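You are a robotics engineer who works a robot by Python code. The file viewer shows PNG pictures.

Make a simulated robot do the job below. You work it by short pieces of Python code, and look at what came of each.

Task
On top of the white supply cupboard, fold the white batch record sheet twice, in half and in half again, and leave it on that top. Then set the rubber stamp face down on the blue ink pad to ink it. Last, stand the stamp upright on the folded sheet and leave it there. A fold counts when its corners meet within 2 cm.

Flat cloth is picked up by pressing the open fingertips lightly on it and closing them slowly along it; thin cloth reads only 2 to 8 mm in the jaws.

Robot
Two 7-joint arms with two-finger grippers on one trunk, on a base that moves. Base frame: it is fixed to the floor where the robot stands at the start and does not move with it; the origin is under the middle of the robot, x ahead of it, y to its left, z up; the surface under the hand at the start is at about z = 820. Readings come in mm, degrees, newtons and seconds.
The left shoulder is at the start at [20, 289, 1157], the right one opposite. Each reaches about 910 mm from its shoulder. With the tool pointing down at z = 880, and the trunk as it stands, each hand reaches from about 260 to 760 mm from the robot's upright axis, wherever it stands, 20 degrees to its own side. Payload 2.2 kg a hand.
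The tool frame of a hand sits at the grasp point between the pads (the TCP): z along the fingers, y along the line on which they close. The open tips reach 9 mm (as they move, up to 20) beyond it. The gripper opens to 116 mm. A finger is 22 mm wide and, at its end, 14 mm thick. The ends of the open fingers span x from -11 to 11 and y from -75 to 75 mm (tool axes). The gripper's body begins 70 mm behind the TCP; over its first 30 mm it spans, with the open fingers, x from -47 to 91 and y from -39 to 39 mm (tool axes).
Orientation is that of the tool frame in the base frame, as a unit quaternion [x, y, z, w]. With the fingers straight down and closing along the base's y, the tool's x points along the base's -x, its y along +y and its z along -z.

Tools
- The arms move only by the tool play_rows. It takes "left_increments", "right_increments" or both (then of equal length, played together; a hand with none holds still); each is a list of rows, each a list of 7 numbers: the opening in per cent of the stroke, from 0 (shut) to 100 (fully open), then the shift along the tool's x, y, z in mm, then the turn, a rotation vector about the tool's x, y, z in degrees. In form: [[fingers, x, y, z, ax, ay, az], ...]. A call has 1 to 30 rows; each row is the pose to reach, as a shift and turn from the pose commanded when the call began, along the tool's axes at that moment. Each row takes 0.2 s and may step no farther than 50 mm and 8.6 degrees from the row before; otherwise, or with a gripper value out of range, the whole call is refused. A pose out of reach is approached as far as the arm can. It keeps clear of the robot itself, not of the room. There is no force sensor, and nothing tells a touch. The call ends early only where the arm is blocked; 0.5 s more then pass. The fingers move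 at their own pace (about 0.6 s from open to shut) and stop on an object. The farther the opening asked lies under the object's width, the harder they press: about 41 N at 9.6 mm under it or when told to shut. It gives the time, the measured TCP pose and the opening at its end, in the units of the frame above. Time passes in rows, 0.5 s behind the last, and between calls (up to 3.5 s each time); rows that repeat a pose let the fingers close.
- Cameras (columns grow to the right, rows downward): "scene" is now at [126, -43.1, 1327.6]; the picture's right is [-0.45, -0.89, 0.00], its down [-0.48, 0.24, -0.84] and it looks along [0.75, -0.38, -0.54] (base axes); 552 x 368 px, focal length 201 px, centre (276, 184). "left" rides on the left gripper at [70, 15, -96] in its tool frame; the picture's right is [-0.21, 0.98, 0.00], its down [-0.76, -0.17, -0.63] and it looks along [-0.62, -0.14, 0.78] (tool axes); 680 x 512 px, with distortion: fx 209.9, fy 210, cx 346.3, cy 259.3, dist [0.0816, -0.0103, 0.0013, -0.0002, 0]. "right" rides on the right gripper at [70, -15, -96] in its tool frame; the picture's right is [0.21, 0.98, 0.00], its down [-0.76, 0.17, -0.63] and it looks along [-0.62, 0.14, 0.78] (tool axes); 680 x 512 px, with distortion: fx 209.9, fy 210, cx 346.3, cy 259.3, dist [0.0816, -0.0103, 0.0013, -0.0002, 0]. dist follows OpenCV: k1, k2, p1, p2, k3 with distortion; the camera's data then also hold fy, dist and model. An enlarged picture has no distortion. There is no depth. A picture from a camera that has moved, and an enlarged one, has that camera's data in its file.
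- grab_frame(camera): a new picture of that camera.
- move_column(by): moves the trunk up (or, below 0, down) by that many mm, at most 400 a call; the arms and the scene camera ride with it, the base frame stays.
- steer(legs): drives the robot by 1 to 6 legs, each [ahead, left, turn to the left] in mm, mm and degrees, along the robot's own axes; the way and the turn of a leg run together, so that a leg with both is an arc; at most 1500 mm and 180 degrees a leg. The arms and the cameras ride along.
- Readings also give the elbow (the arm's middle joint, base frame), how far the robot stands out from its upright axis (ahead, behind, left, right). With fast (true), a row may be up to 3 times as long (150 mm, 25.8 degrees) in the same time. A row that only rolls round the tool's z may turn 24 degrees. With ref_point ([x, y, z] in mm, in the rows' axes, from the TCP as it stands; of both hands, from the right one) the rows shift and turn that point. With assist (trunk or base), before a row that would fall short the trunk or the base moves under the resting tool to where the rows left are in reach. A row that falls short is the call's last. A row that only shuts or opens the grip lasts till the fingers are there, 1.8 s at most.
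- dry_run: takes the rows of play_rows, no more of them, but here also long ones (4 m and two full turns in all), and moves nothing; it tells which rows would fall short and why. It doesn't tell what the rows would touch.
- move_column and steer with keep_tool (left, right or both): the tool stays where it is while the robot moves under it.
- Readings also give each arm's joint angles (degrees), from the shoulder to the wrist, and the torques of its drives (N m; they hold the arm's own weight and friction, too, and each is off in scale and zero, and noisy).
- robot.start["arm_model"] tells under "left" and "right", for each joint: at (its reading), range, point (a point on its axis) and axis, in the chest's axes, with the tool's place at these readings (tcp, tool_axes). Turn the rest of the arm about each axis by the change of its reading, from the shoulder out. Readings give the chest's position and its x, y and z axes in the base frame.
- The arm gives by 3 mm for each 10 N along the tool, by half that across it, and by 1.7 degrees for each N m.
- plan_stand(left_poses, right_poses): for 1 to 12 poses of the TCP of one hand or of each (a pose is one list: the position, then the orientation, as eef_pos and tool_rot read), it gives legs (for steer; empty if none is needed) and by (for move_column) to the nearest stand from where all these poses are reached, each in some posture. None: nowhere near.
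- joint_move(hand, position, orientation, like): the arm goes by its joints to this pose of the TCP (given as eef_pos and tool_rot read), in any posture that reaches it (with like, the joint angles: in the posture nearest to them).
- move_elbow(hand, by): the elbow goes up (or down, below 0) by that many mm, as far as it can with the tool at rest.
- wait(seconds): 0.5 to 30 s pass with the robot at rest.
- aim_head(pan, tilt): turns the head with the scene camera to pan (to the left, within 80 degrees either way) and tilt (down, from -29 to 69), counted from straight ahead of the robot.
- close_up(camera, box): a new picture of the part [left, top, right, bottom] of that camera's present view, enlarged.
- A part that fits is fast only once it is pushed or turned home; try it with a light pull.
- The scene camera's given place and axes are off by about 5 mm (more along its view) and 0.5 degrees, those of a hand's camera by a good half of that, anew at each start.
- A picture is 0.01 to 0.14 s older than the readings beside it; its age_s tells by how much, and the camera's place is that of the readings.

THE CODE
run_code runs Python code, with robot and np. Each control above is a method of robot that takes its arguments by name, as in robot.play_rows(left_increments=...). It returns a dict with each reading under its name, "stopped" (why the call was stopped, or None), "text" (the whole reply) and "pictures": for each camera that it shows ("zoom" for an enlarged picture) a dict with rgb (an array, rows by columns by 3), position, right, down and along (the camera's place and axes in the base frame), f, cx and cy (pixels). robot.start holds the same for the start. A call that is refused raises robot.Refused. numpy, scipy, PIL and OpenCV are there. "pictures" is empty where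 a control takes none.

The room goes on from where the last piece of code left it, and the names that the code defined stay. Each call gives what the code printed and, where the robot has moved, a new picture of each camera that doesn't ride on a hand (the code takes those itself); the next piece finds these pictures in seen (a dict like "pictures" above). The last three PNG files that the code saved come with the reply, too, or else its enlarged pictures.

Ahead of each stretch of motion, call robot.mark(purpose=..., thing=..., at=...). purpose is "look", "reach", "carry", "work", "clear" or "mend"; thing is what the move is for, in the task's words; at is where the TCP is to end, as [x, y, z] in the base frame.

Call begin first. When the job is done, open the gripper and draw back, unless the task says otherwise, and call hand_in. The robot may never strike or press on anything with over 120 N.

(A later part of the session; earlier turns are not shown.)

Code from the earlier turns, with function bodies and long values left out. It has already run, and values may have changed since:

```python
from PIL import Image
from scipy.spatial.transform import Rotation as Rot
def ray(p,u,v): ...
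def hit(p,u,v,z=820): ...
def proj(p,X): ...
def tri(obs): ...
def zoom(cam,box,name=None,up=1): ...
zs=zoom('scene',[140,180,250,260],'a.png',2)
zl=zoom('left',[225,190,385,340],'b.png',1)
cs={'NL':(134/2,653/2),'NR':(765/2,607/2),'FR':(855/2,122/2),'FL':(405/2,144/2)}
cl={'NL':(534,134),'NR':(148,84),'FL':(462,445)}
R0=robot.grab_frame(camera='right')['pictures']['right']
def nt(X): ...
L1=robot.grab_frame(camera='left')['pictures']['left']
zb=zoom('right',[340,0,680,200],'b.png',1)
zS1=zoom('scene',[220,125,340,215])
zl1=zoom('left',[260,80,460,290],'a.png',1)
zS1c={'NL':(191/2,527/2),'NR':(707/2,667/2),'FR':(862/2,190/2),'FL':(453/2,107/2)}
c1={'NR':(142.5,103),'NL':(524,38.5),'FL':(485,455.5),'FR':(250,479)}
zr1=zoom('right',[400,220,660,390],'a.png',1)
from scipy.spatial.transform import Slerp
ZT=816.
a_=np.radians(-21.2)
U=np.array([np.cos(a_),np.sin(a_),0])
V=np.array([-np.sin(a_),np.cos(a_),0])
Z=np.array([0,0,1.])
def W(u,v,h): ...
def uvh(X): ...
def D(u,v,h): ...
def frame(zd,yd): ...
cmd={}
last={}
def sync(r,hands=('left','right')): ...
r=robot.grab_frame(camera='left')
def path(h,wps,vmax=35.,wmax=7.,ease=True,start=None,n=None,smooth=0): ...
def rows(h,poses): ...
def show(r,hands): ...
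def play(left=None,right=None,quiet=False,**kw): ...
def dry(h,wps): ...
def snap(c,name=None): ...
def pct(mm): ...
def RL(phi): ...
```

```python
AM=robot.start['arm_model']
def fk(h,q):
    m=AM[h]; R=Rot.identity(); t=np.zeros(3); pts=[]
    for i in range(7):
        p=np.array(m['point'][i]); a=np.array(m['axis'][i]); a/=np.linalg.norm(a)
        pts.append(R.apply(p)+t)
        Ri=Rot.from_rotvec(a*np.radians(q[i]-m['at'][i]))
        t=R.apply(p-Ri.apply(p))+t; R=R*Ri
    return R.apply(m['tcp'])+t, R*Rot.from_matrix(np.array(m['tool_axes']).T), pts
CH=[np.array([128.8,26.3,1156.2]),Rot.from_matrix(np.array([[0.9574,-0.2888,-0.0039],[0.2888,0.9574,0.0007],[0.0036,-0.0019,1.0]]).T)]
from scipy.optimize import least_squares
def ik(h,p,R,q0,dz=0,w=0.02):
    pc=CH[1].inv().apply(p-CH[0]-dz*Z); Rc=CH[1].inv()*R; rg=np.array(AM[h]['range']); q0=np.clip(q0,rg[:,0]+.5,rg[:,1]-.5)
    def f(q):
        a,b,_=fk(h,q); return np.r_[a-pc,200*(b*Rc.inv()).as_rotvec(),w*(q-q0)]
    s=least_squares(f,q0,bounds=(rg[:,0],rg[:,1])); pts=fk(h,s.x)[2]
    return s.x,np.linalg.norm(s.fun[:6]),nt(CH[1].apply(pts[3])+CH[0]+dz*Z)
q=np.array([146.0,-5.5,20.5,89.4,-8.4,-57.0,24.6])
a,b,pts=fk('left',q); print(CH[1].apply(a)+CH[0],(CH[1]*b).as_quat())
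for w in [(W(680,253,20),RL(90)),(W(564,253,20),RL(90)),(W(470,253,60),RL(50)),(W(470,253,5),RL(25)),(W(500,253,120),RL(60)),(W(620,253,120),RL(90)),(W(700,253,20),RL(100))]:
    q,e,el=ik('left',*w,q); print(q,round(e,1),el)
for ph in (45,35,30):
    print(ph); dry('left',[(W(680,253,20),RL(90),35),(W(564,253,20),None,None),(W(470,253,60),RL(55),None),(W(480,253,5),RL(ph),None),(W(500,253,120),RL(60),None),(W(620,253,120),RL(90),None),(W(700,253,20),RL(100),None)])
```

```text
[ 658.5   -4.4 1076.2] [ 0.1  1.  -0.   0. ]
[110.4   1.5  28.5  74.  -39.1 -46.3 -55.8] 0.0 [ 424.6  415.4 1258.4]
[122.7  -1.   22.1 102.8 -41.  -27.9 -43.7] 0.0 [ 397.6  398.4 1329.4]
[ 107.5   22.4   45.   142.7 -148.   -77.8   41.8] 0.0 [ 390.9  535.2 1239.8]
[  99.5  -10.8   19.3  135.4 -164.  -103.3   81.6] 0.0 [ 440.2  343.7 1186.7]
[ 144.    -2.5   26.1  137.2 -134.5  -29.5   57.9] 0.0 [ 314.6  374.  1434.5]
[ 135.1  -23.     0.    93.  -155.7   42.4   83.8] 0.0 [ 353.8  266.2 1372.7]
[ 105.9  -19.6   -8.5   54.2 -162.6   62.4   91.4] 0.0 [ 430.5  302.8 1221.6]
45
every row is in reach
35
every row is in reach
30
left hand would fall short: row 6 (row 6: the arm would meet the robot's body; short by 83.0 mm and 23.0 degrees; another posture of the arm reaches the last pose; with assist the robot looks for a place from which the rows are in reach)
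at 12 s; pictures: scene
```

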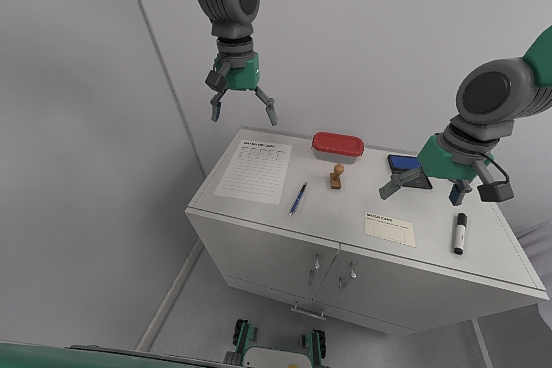

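```python
zf_open=zoom('left',[200,180,540,380])
robot.mark(purpose='reach',thing='batch record sheet',at=[float(x) for x in W(680,253,18)])
r=play(left=path('left',[(W(680,253,45),RL(90),35)],vmax=30,wmax=7))
L2=snap('left','a.png')
zf40=zoom('left',[280,170,440,330],'b.png')
Image.fromarray(zf_open['rgb']).save('c.png')
```

```text
left uvh [679.4 255.2  46.9] err [-0.6  2.2  1.9] rot err 0.2 gap 39.3 elbow nt [ 414.6  427.7 1280.1] q [113.8, 3.4, 30.5, 76.8, -40.7, -48.3, -54.3] tau [28.78, 1.36, 1.43, -7.19, -0.04, -0.03, -0.29]
chest [129.3, 26.4, 1156.2] stopped None
at 16 s; pictures: scene, a.png, b.png, c.png
```

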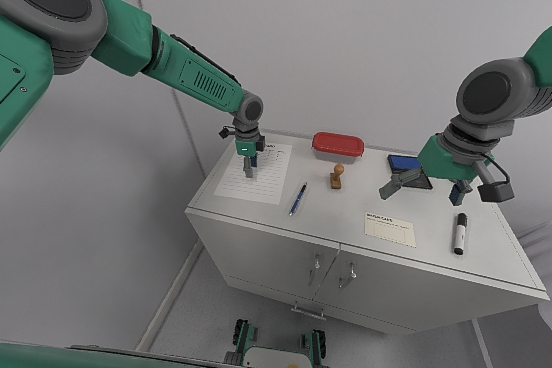

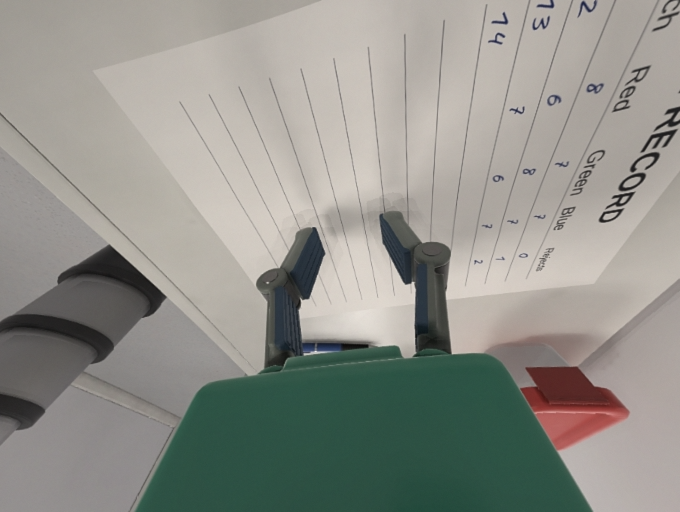

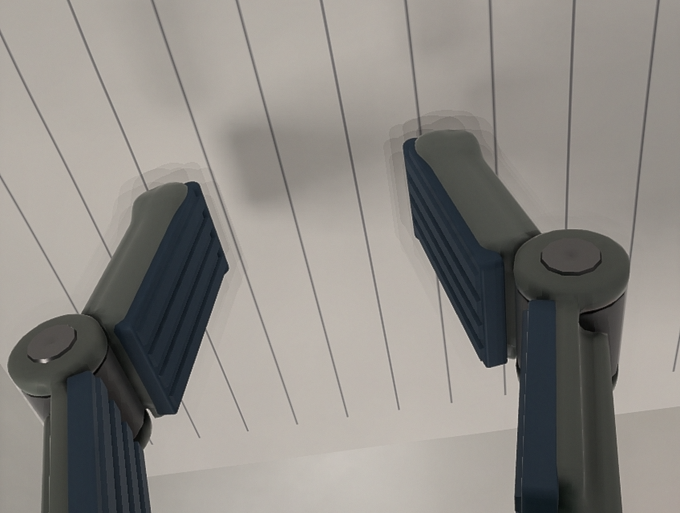

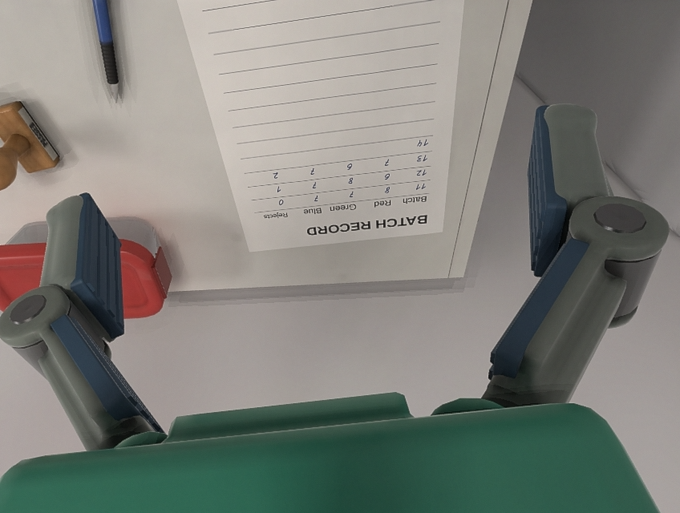

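```python
r=last['r']; sync(r,['left'])
CAMT={'left':np.array([70,15,-96.]),'right':np.array([70,-15,-96.])}
def toolcam(p,pos,R):
    q=dict(p); q['position']=R.inv().apply(p['position']-pos)
    for k in ('right','down','along'): q[k]=R.inv().apply(p[k])
    return q
def hitax(p,u,v,ax,val):
    o,d=ray(p,u,v); return o+d*(val-o[ax])/d[ax]
tc=toolcam(zf40,*cmd['left'][:2]); print(tc['position'])
for uv in [(407,141),(413,235),(198,183),(229,268),(450,130),(165,183)]:
    print(uv,hitax(tc,*uv,0,11),hitax(tc,*uv,0,-11))
print('joints',hitax(tc,572,255,0,13),hitax(tc,52,342,0,13))
to=toolcam(zf_open,np.array([662.1,-5.8,1073.1]),Rot.from_quat([0.147,0.989,0.001,0.0]))
for uv in [(538,108),(527,172),(88,192),(120,240)]:
    print(uv,hitax(to,*uv,0,11),hitax(to,*uv,0,-11))
print('joints',hitax(to,620,216,0,13),hitax(to,25,310,0,13))
print('NL',uvh(hit(L2,94,71,816)),tri([(L2,94,71),(zl1,*c1['NL'])]),'FR',uvh(hit(L2,594,283,816)),tri([(L2,594,283),(zl1,*c1['FR'])]))
for uv in [(2,114),(150,262),(240,358),(2,137),(108,242),(220,378)]: print(uv,uvh(hit(L2,*uv,816)))
```

```text
[ 71.4  16.9 -95.3]
(407, 141) [11.  23.7 16.3] [-11.   26.2  56.9]
(413, 235) [ 11.   21.1 -12.3] [-11.   22.6  17.9]
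(198, 183) [ 11.  -15.5  15.7] [-11.  -27.3  56.2]
(229, 268) [ 11.   -7.2 -12.6] [-11.  -15.9  17.6]
(450, 130) [11.  31.6 17.3] [-11.   36.9  58.3]
(165, 183) [ 11.  -22.4  18.2] [-11.  -36.8  59.5]
joints [ 13.   40.  -25.3] [ 13.  -31.6 -25.5]
(538, 108) [11.  63.8  4.1] [-11.   81.6  41.4]
(527, 172) [ 11.   51.8 -20. ] [-11.   65.2   8.2]
(88, 192) [ 11.  -55.7   4.5] [-11.  -82.8  41.9]
(120, 240) [ 11.  -38.  -19.5] [-11.  -58.4   8.8]
joints [ 13.   59.2 -38.5] [ 13.  -50.8 -39.2]
NL [578.6 351.5   0. ] (array([669. , 120. , 819.4]), [2.8, 2.8]) FR [877.9 141.3   0. ] (array([ 865.3, -175.4,  822.3]), [0.2, 0.2])
(2, 114) [518.3 345.4   0. ]
(150, 262) [509.8 245.2   0. ]
(240, 358) [495.   76.5   0. ]
(2, 137) [506.1 337.2   0. ]
(108, 242) [496.4 268.7   0. ]
(220, 378) [438.1  30.2   0. ]
at 16 s; pictures: none, as the robot has not moved
```

```python
zn=zoom('left',[60,40,200,145],'a.png'); zf=zoom('left',[520,220,660,325],'b.png')
zsc=zoom('scene',[205,130,305,210]); Image.fromarray(zsc['rgb']).resize((1104,736),Image.LANCZOS).save('c.png')
```

```text
at 16 s; pictures: a.png, b.png, c.png
```

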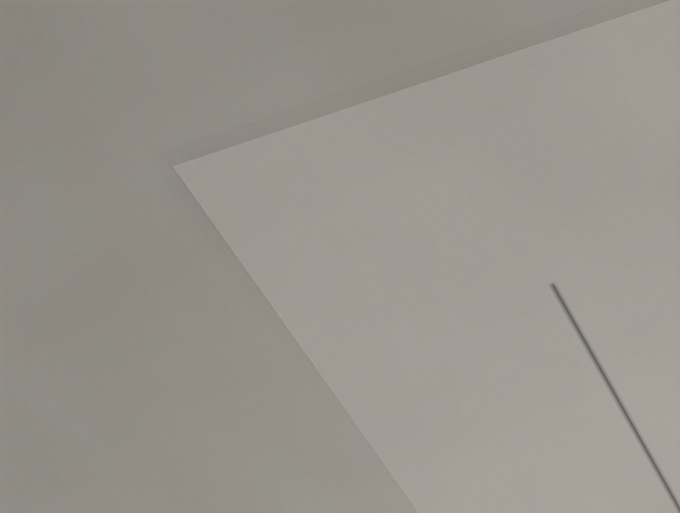

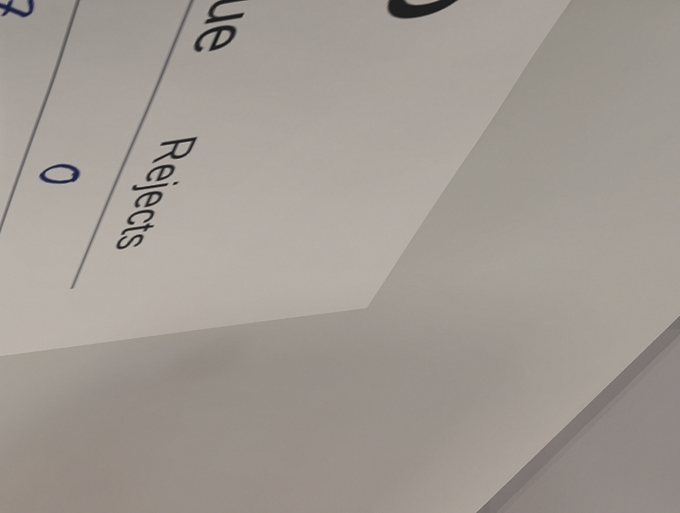

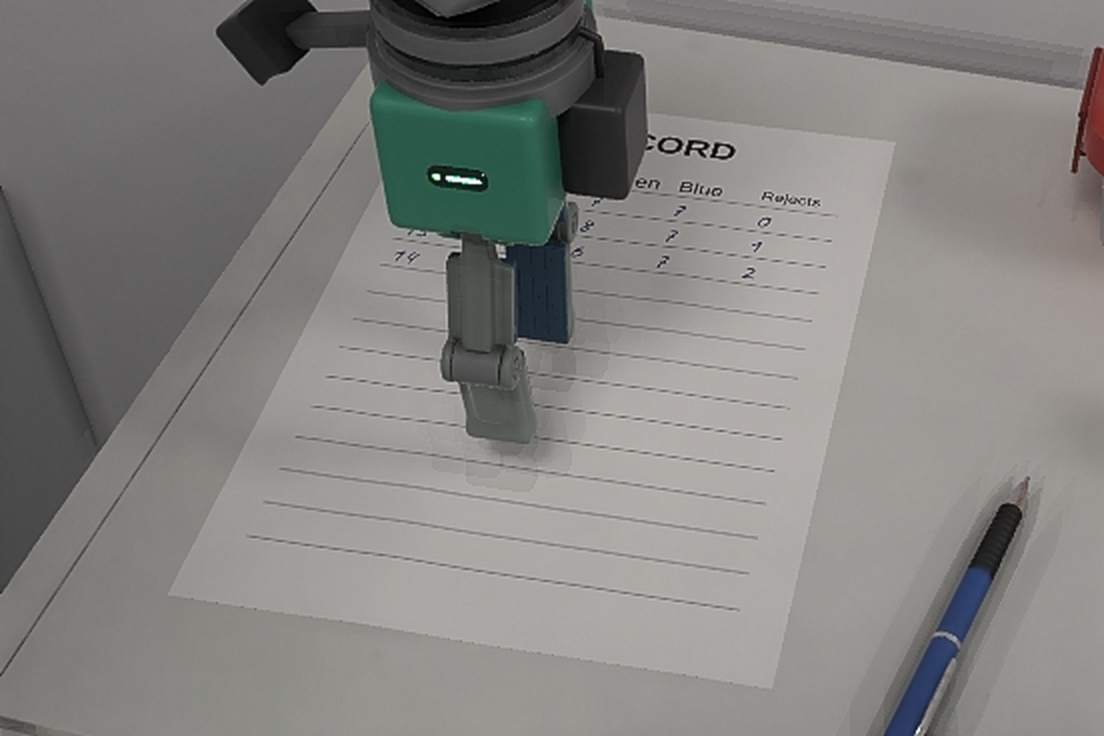

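```python
def corr(p,e):
    q=dict(p); M=np.c_[p['right'],p['down'],p['along']]
    Uu,_,Vt=np.linalg.svd(M); M=Uu@Vt
    q['position']=p['position']+M@e[:3]; M2=M@Rot.from_rotvec(np.radians(e[3:6])).as_matrix()
    q['right'],q['down'],q['along']=M2.T
    return q
LOC={'NR':(0,0),'NL':(0,210),'FL':(297,210),'FR':(297,0)}
obs=[]
for k in cl: obs.append(('left',0,zl,k,cl[k]))
for k in c1: obs.append(('left',1,zl1,k,c1[k]))
obs+= [('left',2,zn,'NL',(173,166)),('left',2,zf,'FR',(367.5,308))]
for k in cs: obs+=[('scene',3,zs,k,cs[k]),('scene',4,zS1,k,zS1c[k])]
obs+=[('scene',5,zsc,'NL',(168/2,596/2)),('scene',5,zsc,'NR',(773/2,689/2)),('scene',5,zsc,'FR',(895/2,142/2))]
obs+=[('right',6,zr1,'NR',(325,106)),('right',6,zr1,'NL',(602,183)),('right',6,zr1,'FR',(62,373))]
IX={'left':4,'scene':10,'right':16}
def res(x):
    o=[]
    for c,vw,p,k,uv in obs:
        a,b=LOC[k]; th=np.radians(x[2])
        X=W(x[0]+a*np.cos(th)-b*np.sin(th),x[1]+a*np.sin(th)+b*np.cos(th),x[3])
        q=corr(p,x[IX[c]:IX[c]+6]); q['position']=q['position']+x[22+3*vw:25+3*vw]
        o+=list((proj(q,X)-uv)/(p['f']*0.0018))
    for c,s in (('left',(1.7,.17)),('scene',(3.,.3)),('right',(1.7,.17))):
        e=x[IX[c]:IX[c]+6]; o+=list(e[:3]/s[0])+list(e[3:]/s[1])
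    o+=list(x[22:]/0.8)
    q=corr(tc,x[4:10])
    o.append((hitax(q,407,141,0,11)[1]+hitax(q,198,183,0,11)[1]+hitax(q,413,235,0,-11)[1]+hitax(q,229,268,0,-11)[1])/4/1.0)
    return np.array(o)
x0=np.zeros(22+21); x0[:2]=580,148
s=least_squares(res,x0); x=s.x
print(np.round(x[:4],2),'\nleft',np.round(x[4:10],2),'\nscene',np.round(x[10:16],2),'\nright',np.round(x[16:22],2)); print(s.fun[:2*len(obs)],s.cost)
print('sd',np.sqrt(np.diag(np.linalg.inv(s.jac.T@s.jac)))[:4])
E={c:x[IX[c]:IX[c]+6].copy() for c in IX}
q=corr(tc,E['left'])
print([hitax(q,*a) for a in [(407,141,0,11),(198,183,0,11),(413,235,0,-11),(229,268,0,-11),(450,130,0,9),(165,183,0,9)]])
for uv in [(2,114),(150,262),(2,137),(108,242)]: print(uv,uvh(hit(corr(L2,E['left']),*uv,816+x[3])))
```

```text
[578.1 145.1   0.1  -0.4] 
left [-2.3 -2.8 -1.1 -0.1 -0.1 -0. ] 
scene [ 1.2  1.2 -7.   0.1 -0.1 -0.3] 
right [ 0.2 -0.7 -0.7  0.  -0.   0. ]
[ 0.5  0.4 -0.7 -1.  -0.1  0.8 -0.4  0.5 -0.2 -0.3  0.3 -0.4  0.8  0.6
  0.2 -0.3 -0.1 -0.  -0.2  0.6 -0.4  0.   0.3  0.7  0.5  0.2  0.1 -0.4
  0.1 -0.4 -0.2 -0.2 -0.2 -0.4 -0.  -0.3  0.1  0.2  0.2 -0.3  0.4 -0.4
 -0.1  0.1 -0.4  0.2] 12.872183145661786
sd [0.7 0.6 0.1 1.4]
[array([11. , 22.2, 22.8]), array([ 11. , -19.1,  22.2]), array([-11. ,  21. ,  22.9]), array([-11. , -19.1,  22.6]), array([ 9. , 30.9, 27.6]), array([  9. , -27.7,  28.6])]
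(2, 114) [516.8 348.6  -0.4]
(150, 262) [508.  248.5  -0.4]
(2, 137) [504.5 340.4  -0.4]
(108, 242) [494.6 271.9  -0.4]
at 16 s; pictures: none, as the robot has not moved
```

```python
def snap(c,name=None):
    p=robot.grab_frame(camera=c)['pictures'][c]
    if name: Image.fromarray(p['rgb']).save(name)
    return corr(p,E[c])
def zoomc(c,box,name=None,up=1): return corr(zoom(c,box,name,up),E[c])
robot.mark(purpose='reach',thing='batch record sheet',at=[float(x) for x in W(678,251,17.5)])
r=play(left=path('left',[(W(678,251,17.5),RL(90),35)],n=5))
z=zoomc('left',[280,170,440,330],'b.png')
print(toolcam(z,*cmd['left'][:2])['position'])
```

```text
left uvh [678.4 250.   24.4] err [ 0.4 -1.   6.9] rot err 0.4 gap 40.5 elbow nt [ 422.5  427.2 1263.3] q [110.6, 3.3, 31.1, 75.6, -43.0, -46.9, -53.0] tau [18.03, 0.01, 0.35, -1.88, 0.07, 0.56, -0.27]
chest [126.7, 27.2, 1158.5] stopped None
[  75.2   14.5 -102.1]
at 18 s; pictures: scene, b.png
```

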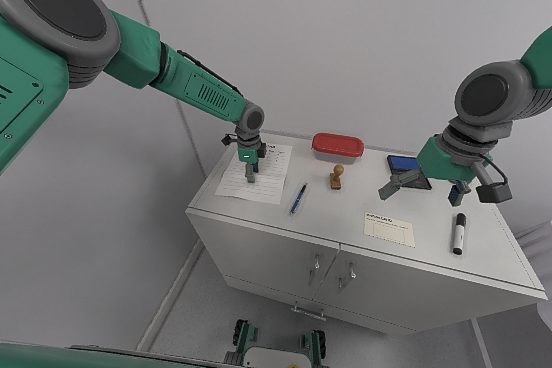

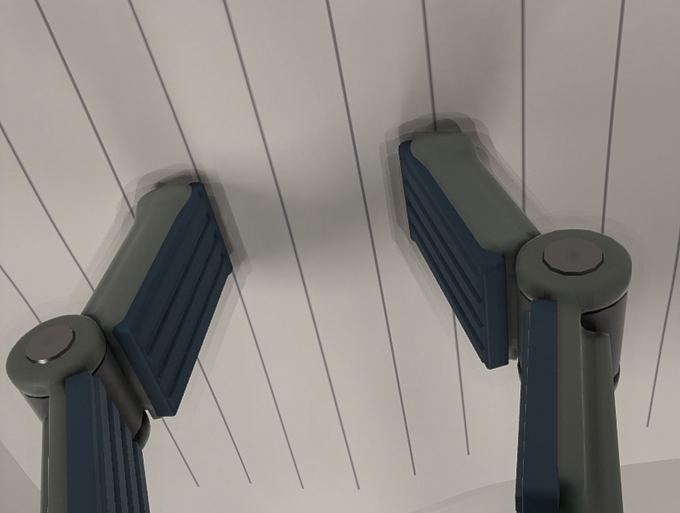

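```python
L3=snap('left','a.png')
zsc=zoomc('scene',[205,130,305,210],'c.png',2)
z=zoomc('left',[400,200,680,400],'b.png')
```

```text
at 18 s; pictures: a.png, c.png, b.png
```

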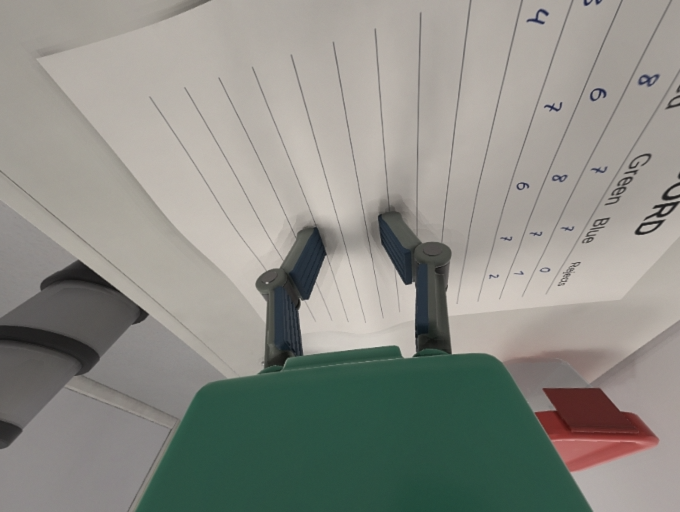

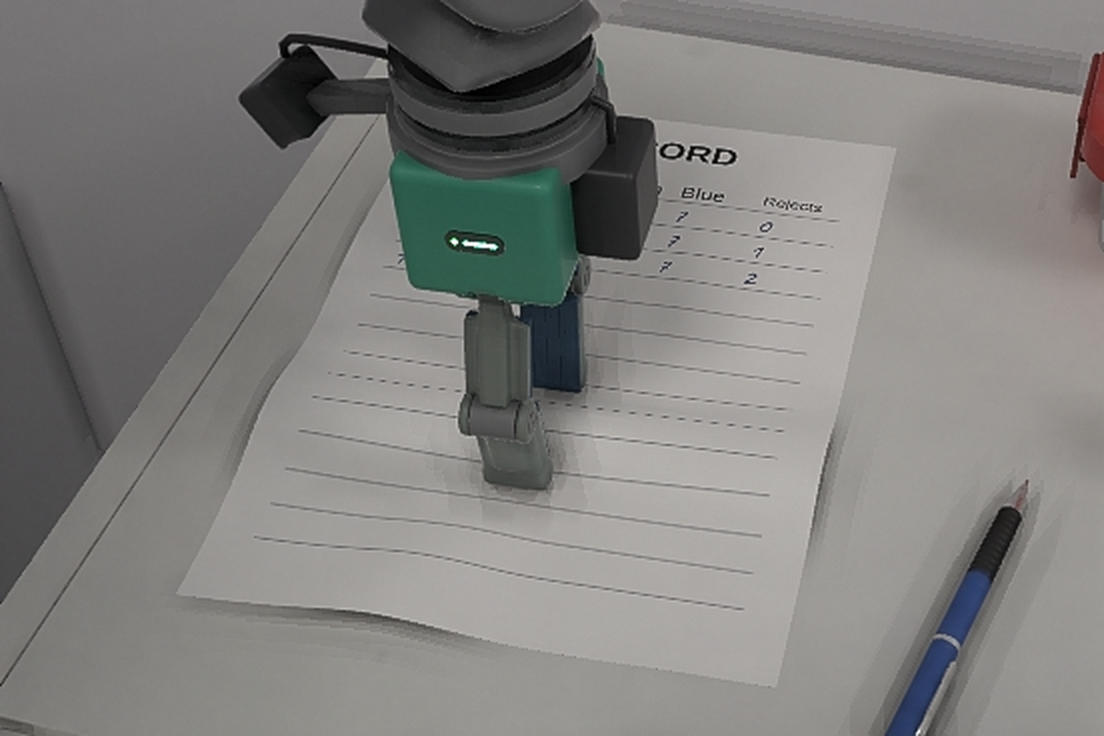

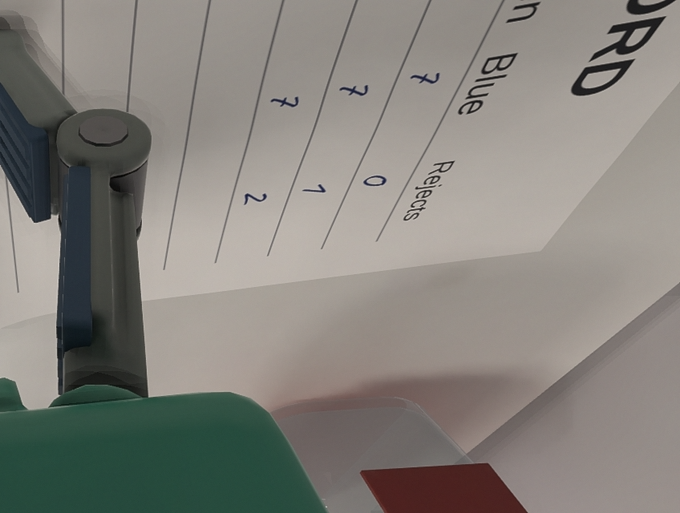

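```python
robot.mark(purpose='work',thing='batch record sheet',at=[float(x) for x in W(560,251,22)])
ps=path('left',[(W(678,251,22),None,None)],n=1)
ps+=path('left',[(W(560,251,22),None,None)],start=ps[-1],vmax=13)
r=play(left=ps)
L4=snap('left','a.png')
zsc=zoomc('scene',[190,140,310,240],'c.png',2)
```

```text
left uvh [559.7 249.   24.3] err [-0.3 -2.   2.3] rot err 0.5 gap 38.9 elbow nt [ 392.1  408.8 1335.1] q [123.1, 1.0, 24.2, 104.7, -46.6, -28.5, -38.5] tau [18.06, 0.36, -0.65, -0.82, 0.22, -0.38, -0.32]
chest [128.2, 26.4, 1158.7] stopped None
at 20 s; pictures: scene, a.png, c.png
```

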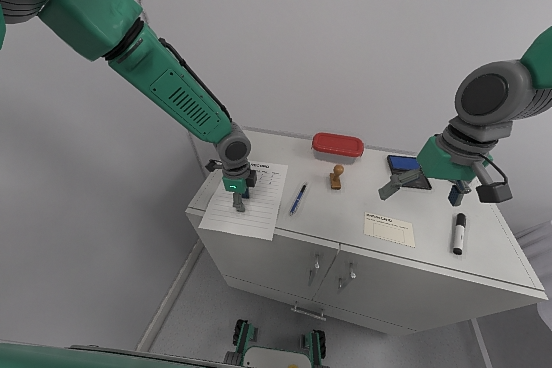

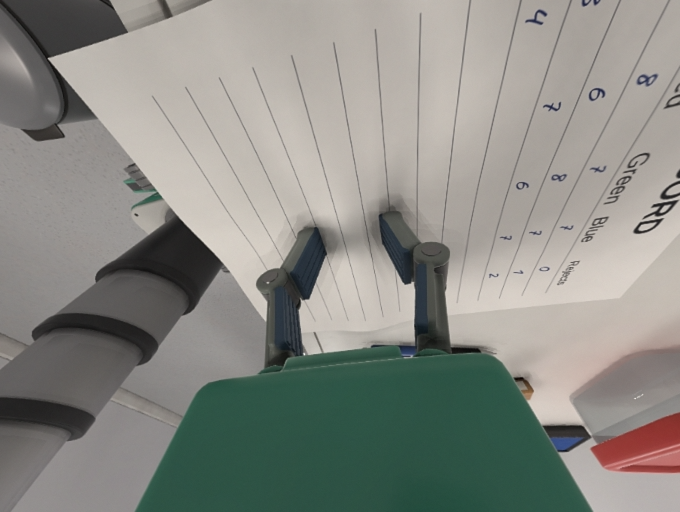

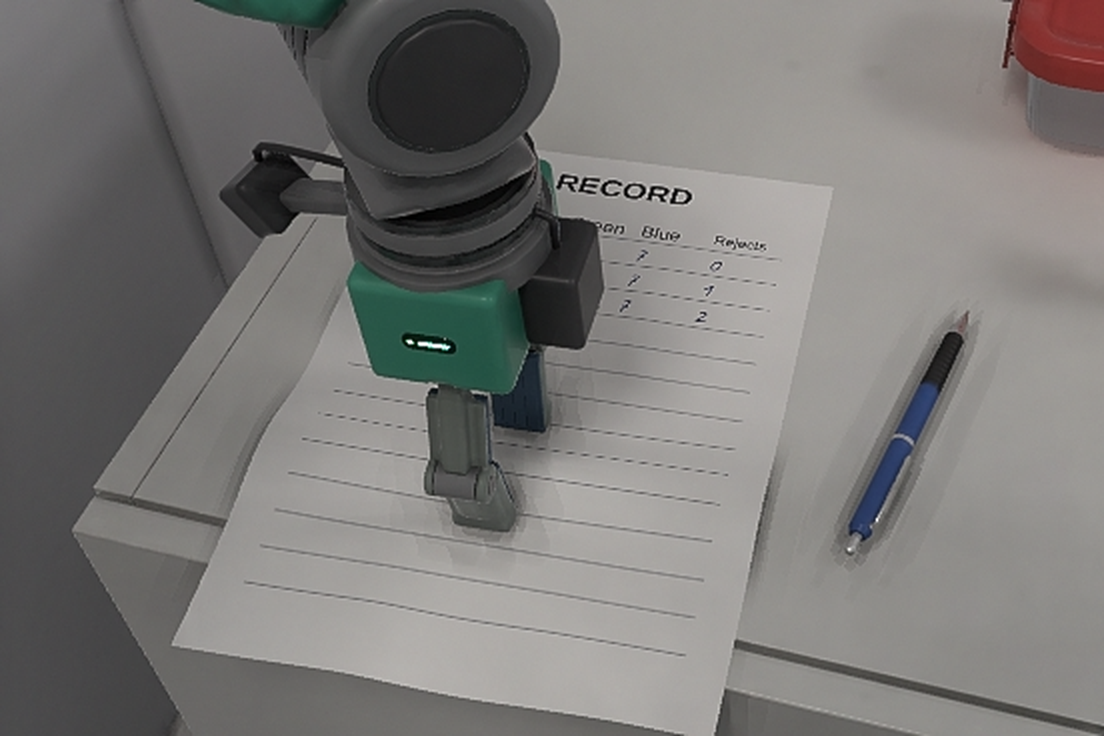

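```python
def tipL(u,h,phi,g=None,v=250,ext=20):
    f=np.radians(phi); return (W(u-ext*np.cos(f),v,h+ext*np.sin(f)),RL(phi),g)
def iktrace(h,poses,q,dz=0,step=1):
    for i,p in enumerate(poses):
        q,e,el=ik(h,p[0],p[1],q,dz)
        if i%step==0 or i==len(poses)-1: print(i,q,round(e,1),el)
    return q
q=np.array(last['r']['left_joint angles'])
for ph in (40,45):
    wp=[tipL(555,25,88,40),tipL(480,50,62,48),tipL(464,25,ph+4,48),tipL(464,6,ph,48),tipL(490,5,ph,48)]
    print(ph); dry('left',wp+[tipL(490,60,ph+8,0),tipL(520,110,65,0),tipL(600,110,85,0),tipL(700,30,95,0)])
    iktrace('left',path('left',wp),q)
print(uvh(hit(zsc,172/2,644/2,819)),uvh(hit(L4,49,56,819)),tri([(zsc,172/2,644/2),(L4,49,56)]))
```

```text
40
left hand would fall short: row 3 (row 3: joint 4 at its end (1 is at the shoulder); short by 9.0 mm and 5.0 degrees; another posture of the arm reaches the last pose; with assist the robot looks for a place from which the rows are in reach)
0 [124.8   0.7  24.2 105.8 -46.7 -28.4 -38. ] 0.0 [ 389.7  407.3 1341.5]
1 [130.5  -3.9  20.7 112.7 -48.3 -19.4 -32.5] 0.0 [ 373.4  376.7 1370.3]
2 [137.6 -16.8  14.  121.7 -45.   -1.8 -27.7] 0.0 [ 346.9  295.3 1392.3]
3 [141.5 -23.   13.9 129.8  -6.4  11.3 -61.3] 0.1 [ 327.2  255.2 1398.2]
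4 [142.5 -23.   17.5 137.2  10.4  24.2 -75.5] 0.0 [ 322.2  252.6 1402.1]
5 [138.7 -23.   19.7 141.3  17.5  39.  -80.5] 0.0 [ 337.6  253.9 1386.3]
6 [131.8 -23.   20.8 143.5  21.5  54.6 -82.9] 0.0 [ 362.7  257.3 1356. ]
7 [122.9 -23.   20.6 144.   23.8  70.6 -84.3] 0.0 [ 390.   261.5 1312.4]
8 [117.3 -23.   18.3 140.6  23.1  75.9 -84.9] 0.0 [ 404.1  264.8 1282.6]
9 [117.9 -22.1  17.7 138.9  22.3  73.5 -85.9] 0.0 [ 404.1  270.2 1287.1]
45
every row is in reach
0 [124.6   0.8  24.2 105.7 -46.7 -28.5 -38.1] 0.0 [ 390.4  407.6 1340.4]
1 [129.7  -2.9  21.5 111.7 -48.2 -21.1 -33.3] 0.0 [ 375.7  383.4 1366.8]
2 [136.3 -14.   15.2 120.  -46.5  -5.3 -27.9] 0.0 [ 352.8  312.8 1390.1]
3 [140.9 -23.   12.9 127.6 -18.5   8.1 -49.7] 0.1 [ 329.7  256.  1396. ]
4 [142.3 -23.   16.1 134.6   6.3  19.3 -72.5] 0.0 [ 323.2  253.5 1401.5]
5 [140.9 -23.   19.  140.   14.9  32.3 -78.8] 0.0 [ 328.6  252.9 1395.6]
6 [134.6 -23.   20.3 142.6  19.9  47.3 -82. ] 0.0 [ 352.8  256.  1368.8]
7 [125.8 -23.   20.3 143.3  22.6  62.8 -83.9] 0.0 [ 381.9  260.4 1327.1]
8 [121.6 -23.   18.4 140.4  22.1  66.4 -84.5] 0.0 [ 393.8  263.1 1305.6]
9 [122.  -22.2  17.8 138.7  21.5  64.3 -85.4] 0.0 [ 394.   268.1 1308.6]
[459.5 348.9   3. ] [467.5 350.6   3. ] (array([558.2, 161. , 813.3]), [0.1, 0.1])
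at 20 s; pictures: scene
```

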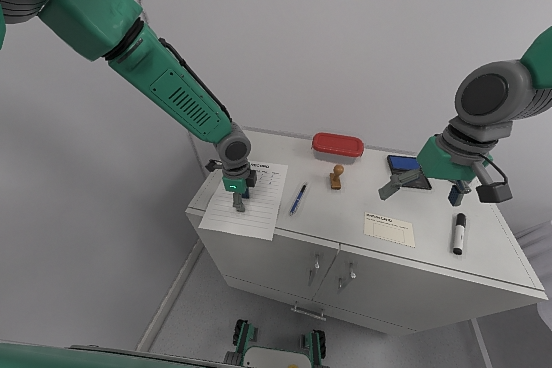

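```python
wp=[tipL(556,22,88,38),tipL(485,50,63,50),tipL(466,30,48,52),tipL(466,6,45,52)]
ps=path('left',wp,vmax=25,wmax=5.5,smooth=1)
back=path('left',[tipL(491,5,45,52),tipL(490,60,53,0),tipL(520,110,68,0),tipL(600,110,85,0),tipL(700,30,95,0)],start=ps[-1],vmax=30)
print(len(ps),len(back))
d=robot.dry_run(left_increments=rows('left',(ps+back)[:30]))['text']; print(d)
if 'every row' in d:
    robot.mark(purpose='reach',thing='batch record sheet',at=[float(x) for x in tipL(491,5,45)[0]])
    r=play(left=ps)
    L5=snap('left','a.png')
    z5=zoomc('left',[250,130,490,310],'b.png')
    zsc=zoomc('scene',[170,150,310,270],'c.png',2)
```

```text
11 14
every row is in reach
left uvh [451.2 248.3  19.3] err [-0.7 -1.7 -0.8] rot err 0.3 gap 58.8 elbow nt [ 424.4  411.3 1255.5] q [109.5, 1.2, 29.8, 142.5, -156.7, -80.9, 68.8] tau [19.99, 0.99, 1.45, 3.66, -0.19, -0.76, -0.26]
chest [129.0, 25.5, 1155.3] stopped None
at 24 s; pictures: scene, a.png, b.png, c.png
```

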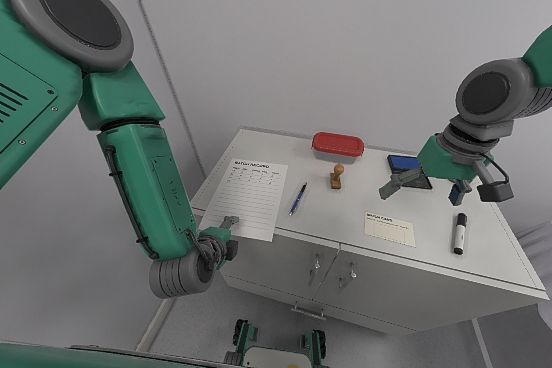

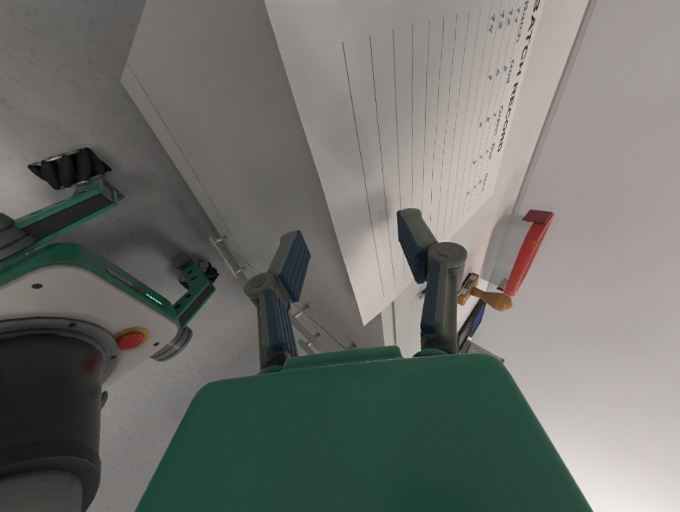

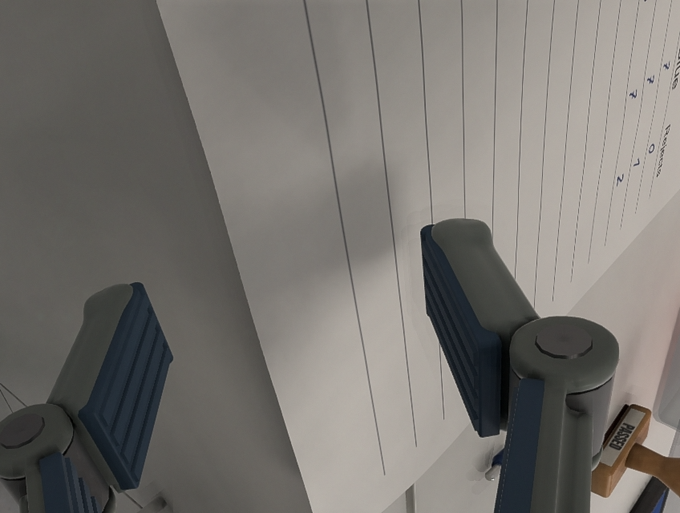

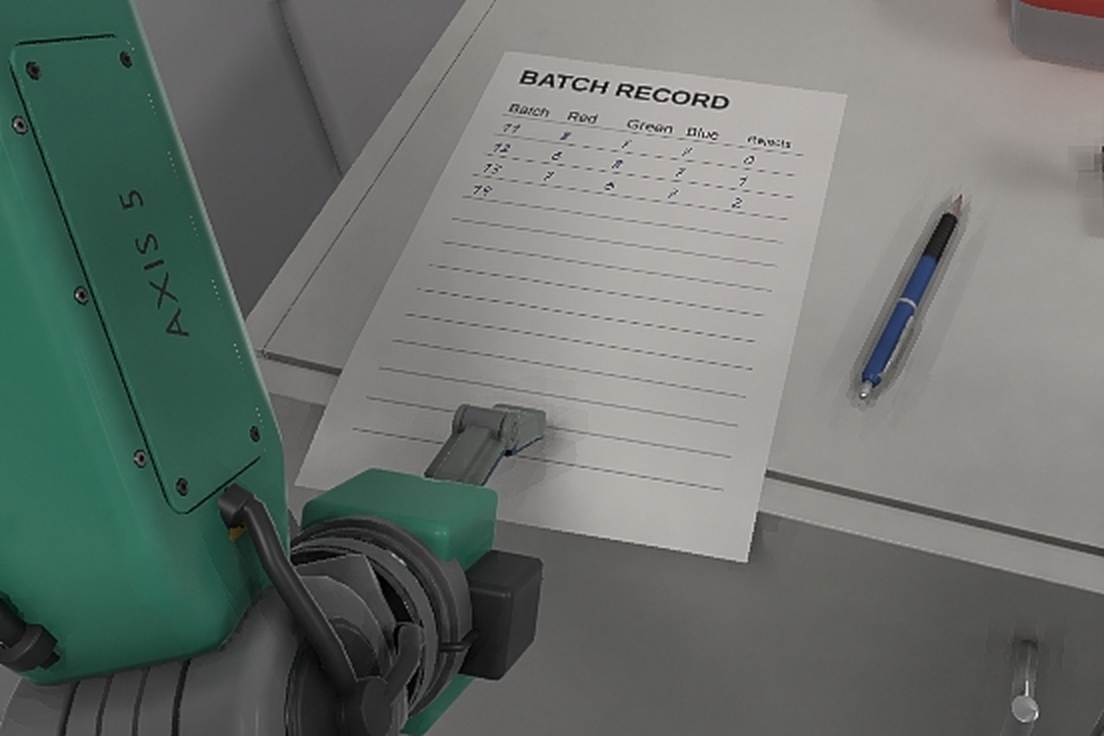

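```python
X,e=tri([(L5,364,326),(zsc,747/2,561/2)]); print('NR',uvh(X),e)
for uv in [(158,2),(230,240),(313,511)]:
    print(uv,[uvh(hit(z5,*uv,816+h)) for h in (-4,0,3)])
for n_,uv in dict(NL=(296,485),NR=(747,561),FL=(505,52),FR=(846,94),door=(758,511),door2=(1100,594)).items(): print(n_,[uvh(hit(zsc,uv[0]/2,uv[1]/2,816+h)) for h in (-3,0,3)])
print(uvh(hit(L5,383,335,816)),uvh(hit(L5,381,314,816)))
```

```text
NR [460.9 143.2  -2.4] [1.4, 1.4]
(158, 2) [array([461.7, 309.1,  -4. ]), array([459. , 309.6,   0. ]), array([457., 310.,   3.])]
(230, 240) [array([462.2, 263.5,  -4. ]), array([459.5, 265.8,   0. ]), array([457.5, 267.6,   3. ])]
(313, 511) [array([463.7, 166.1,  -4. ]), array([461. , 172.4,   0. ]), array([458.9, 177. ,   3. ])]
NL [array([457. , 349.4,  -3. ]), array([455.6, 347.8,   0. ]), array([454.1, 346.3,   3. ])]
NR [array([459.6, 143.1,  -3. ]), array([458.2, 142.7,   0. ]), array([456.8, 142.4,   3. ])]
FL [array([756.9, 355.2,  -3. ]), array([753.7, 353.6,   0. ]), array([750.4, 352. ,   3. ])]
FR [array([759.3, 145.5,  -3. ]), array([756. , 145.2,   0. ]), array([752.8, 144.8,   3. ])]
door [array([483.7, 143.1,  -3. ]), array([482.2, 142.7,   0. ]), array([480.6, 142.4,   3. ])]
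door2 [array([473.3,  -6.2,  -3. ]), array([471.8,  -5.6,   0. ]), array([470.2,  -5. ,   3. ])]
[482.4 102.3   0. ] [485.4 137.8   0. ]
at 24 s; pictures: none, as the robot has not moved
```

```python
robot.mark(purpose='reach',thing='batch record sheet',at=[float(x) for x in tipL(491,6,45)[0]])
ps=path('left',[tipL(490,5,45,50)],n=3)
ps+=path('left',[tipL(491,8,45,0)],start=ps[-1],n=4,ease=False)
ps+=[ps[-1]]*2
r=play(left=ps)
z6=zoomc('left',[250,130,490,310],'b.png')
zsc=zoomc('scene',[170,150,310,270],'c.png',2)
```

```text
left uvh [476.4 249.   21. ] err [-0.5 -1.  -1.1] rot err 0.2 gap 1.1 elbow nt [ 423.1  420.7 1265.7] q [111.7, 2.6, 29.5, 139.6, -156.6, -76.1, 66.7] tau [20.05, 0.35, 0.65, 2.75, -0.38, -0.87, -0.32]
chest [129.1, 25.5, 1155.3] stopped None
at 27 s; pictures: scene, b.png, c.png
```

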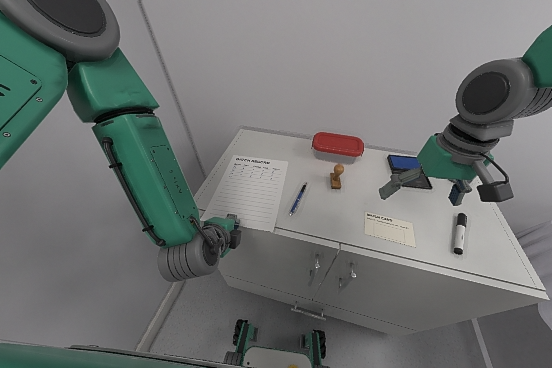

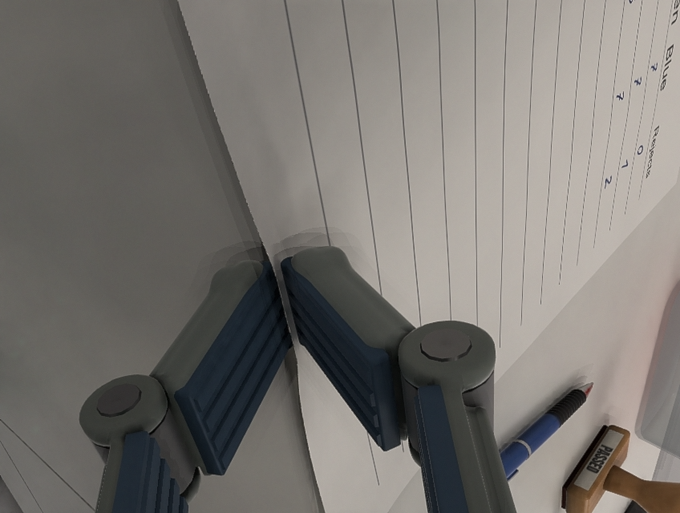

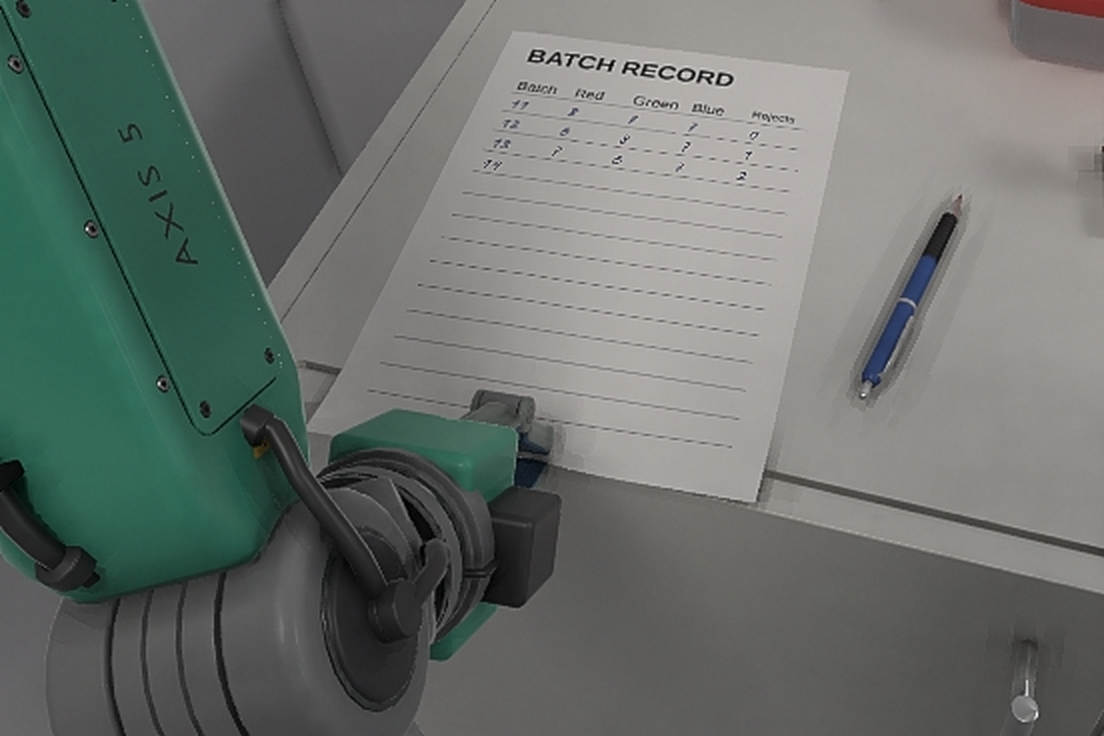

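```python
z7=zoomc('left',[320,205,390,265],'b.png')
zr=zoomc('right',[480,200,680,350],'a.png')
print(last['r']['left_finger_gap'])
for n_,uv in dict(NR=(756,501),FL=(513,32),FR=(849,71)).items(): print(n_,[uvh(hit(zsc,uv[0]/2,uv[1]/2,816+h)) for h in (0,3,8)])
```

```text
1.1
NR [array([486.8, 144.6,   0. ]), array([485.2, 144.2,   3. ]), array([482.6, 143.7,   8. ])]
FL [array([772.5, 355. ,   0. ]), array([769.1, 353.4,   3. ]), array([763.6, 350.6,   8. ])]
FR [array([776.3, 146.5,   0. ]), array([773. , 146.1,   3. ]), array([767.4, 145.5,   8. ])]
at 29 s; pictures: b.png, a.png
```

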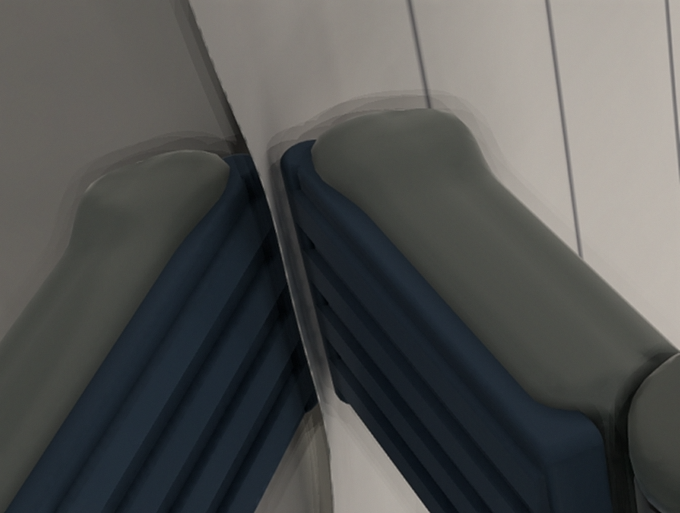

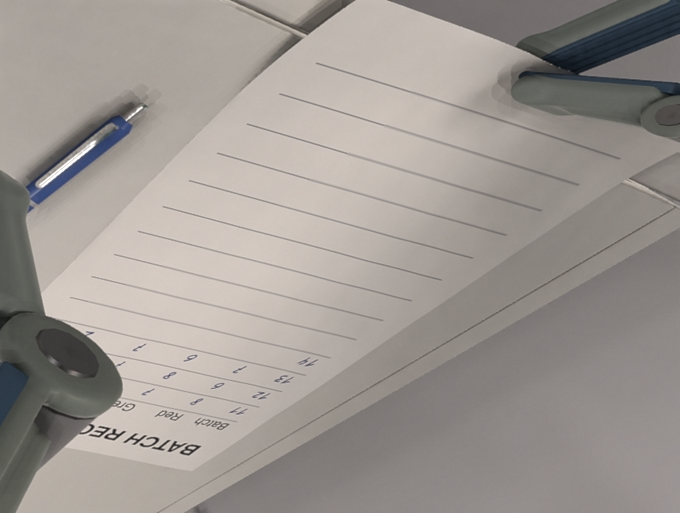

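```python
wp=[tipL(488,40,52,0),tipL(492,85,64,0),tipL(515,125,78,0)]
ps=path('left',wp,vmax=18,wmax=4,smooth=1)
rest=path('left',[tipL(600,130,95,0),tipL(680,70,102,0),tipL(720,10,102,0)],start=ps[-1],vmax=25)
d=robot.dry_run(left_increments=rows('left',(ps+rest)[:30]))['text']; print(len(ps),len(rest),d)
robot.mark(purpose='work',thing='batch record sheet',at=[float(x) for x in tipL(720,10,100)[0]])
r=play(left=ps)
L6=snap('left','a.png')
zr=zoomc('right',[440,170,680,400],'b.png')
zsc=zoomc('scene',[170,120,310,240],'c.png',2)
```

```text
10 13 every row is in reach
left uvh [511.  249.6 144.1] err [ 0.2 -0.4 -0.5] rot err 0.5 gap 0.7 elbow nt [ 306.7  436.3 1433.5] q [143.7, 7.7, 30.8, 125.7, -67.6, -28.6, -12.7] tau [19.93, 0.89, 0.9, -5.75, -0.02, 0.04, -0.27]
chest [129.2, 25.9, 1155.3] stopped None
at 31 s; pictures: scene, a.png, b.png, c.png
```

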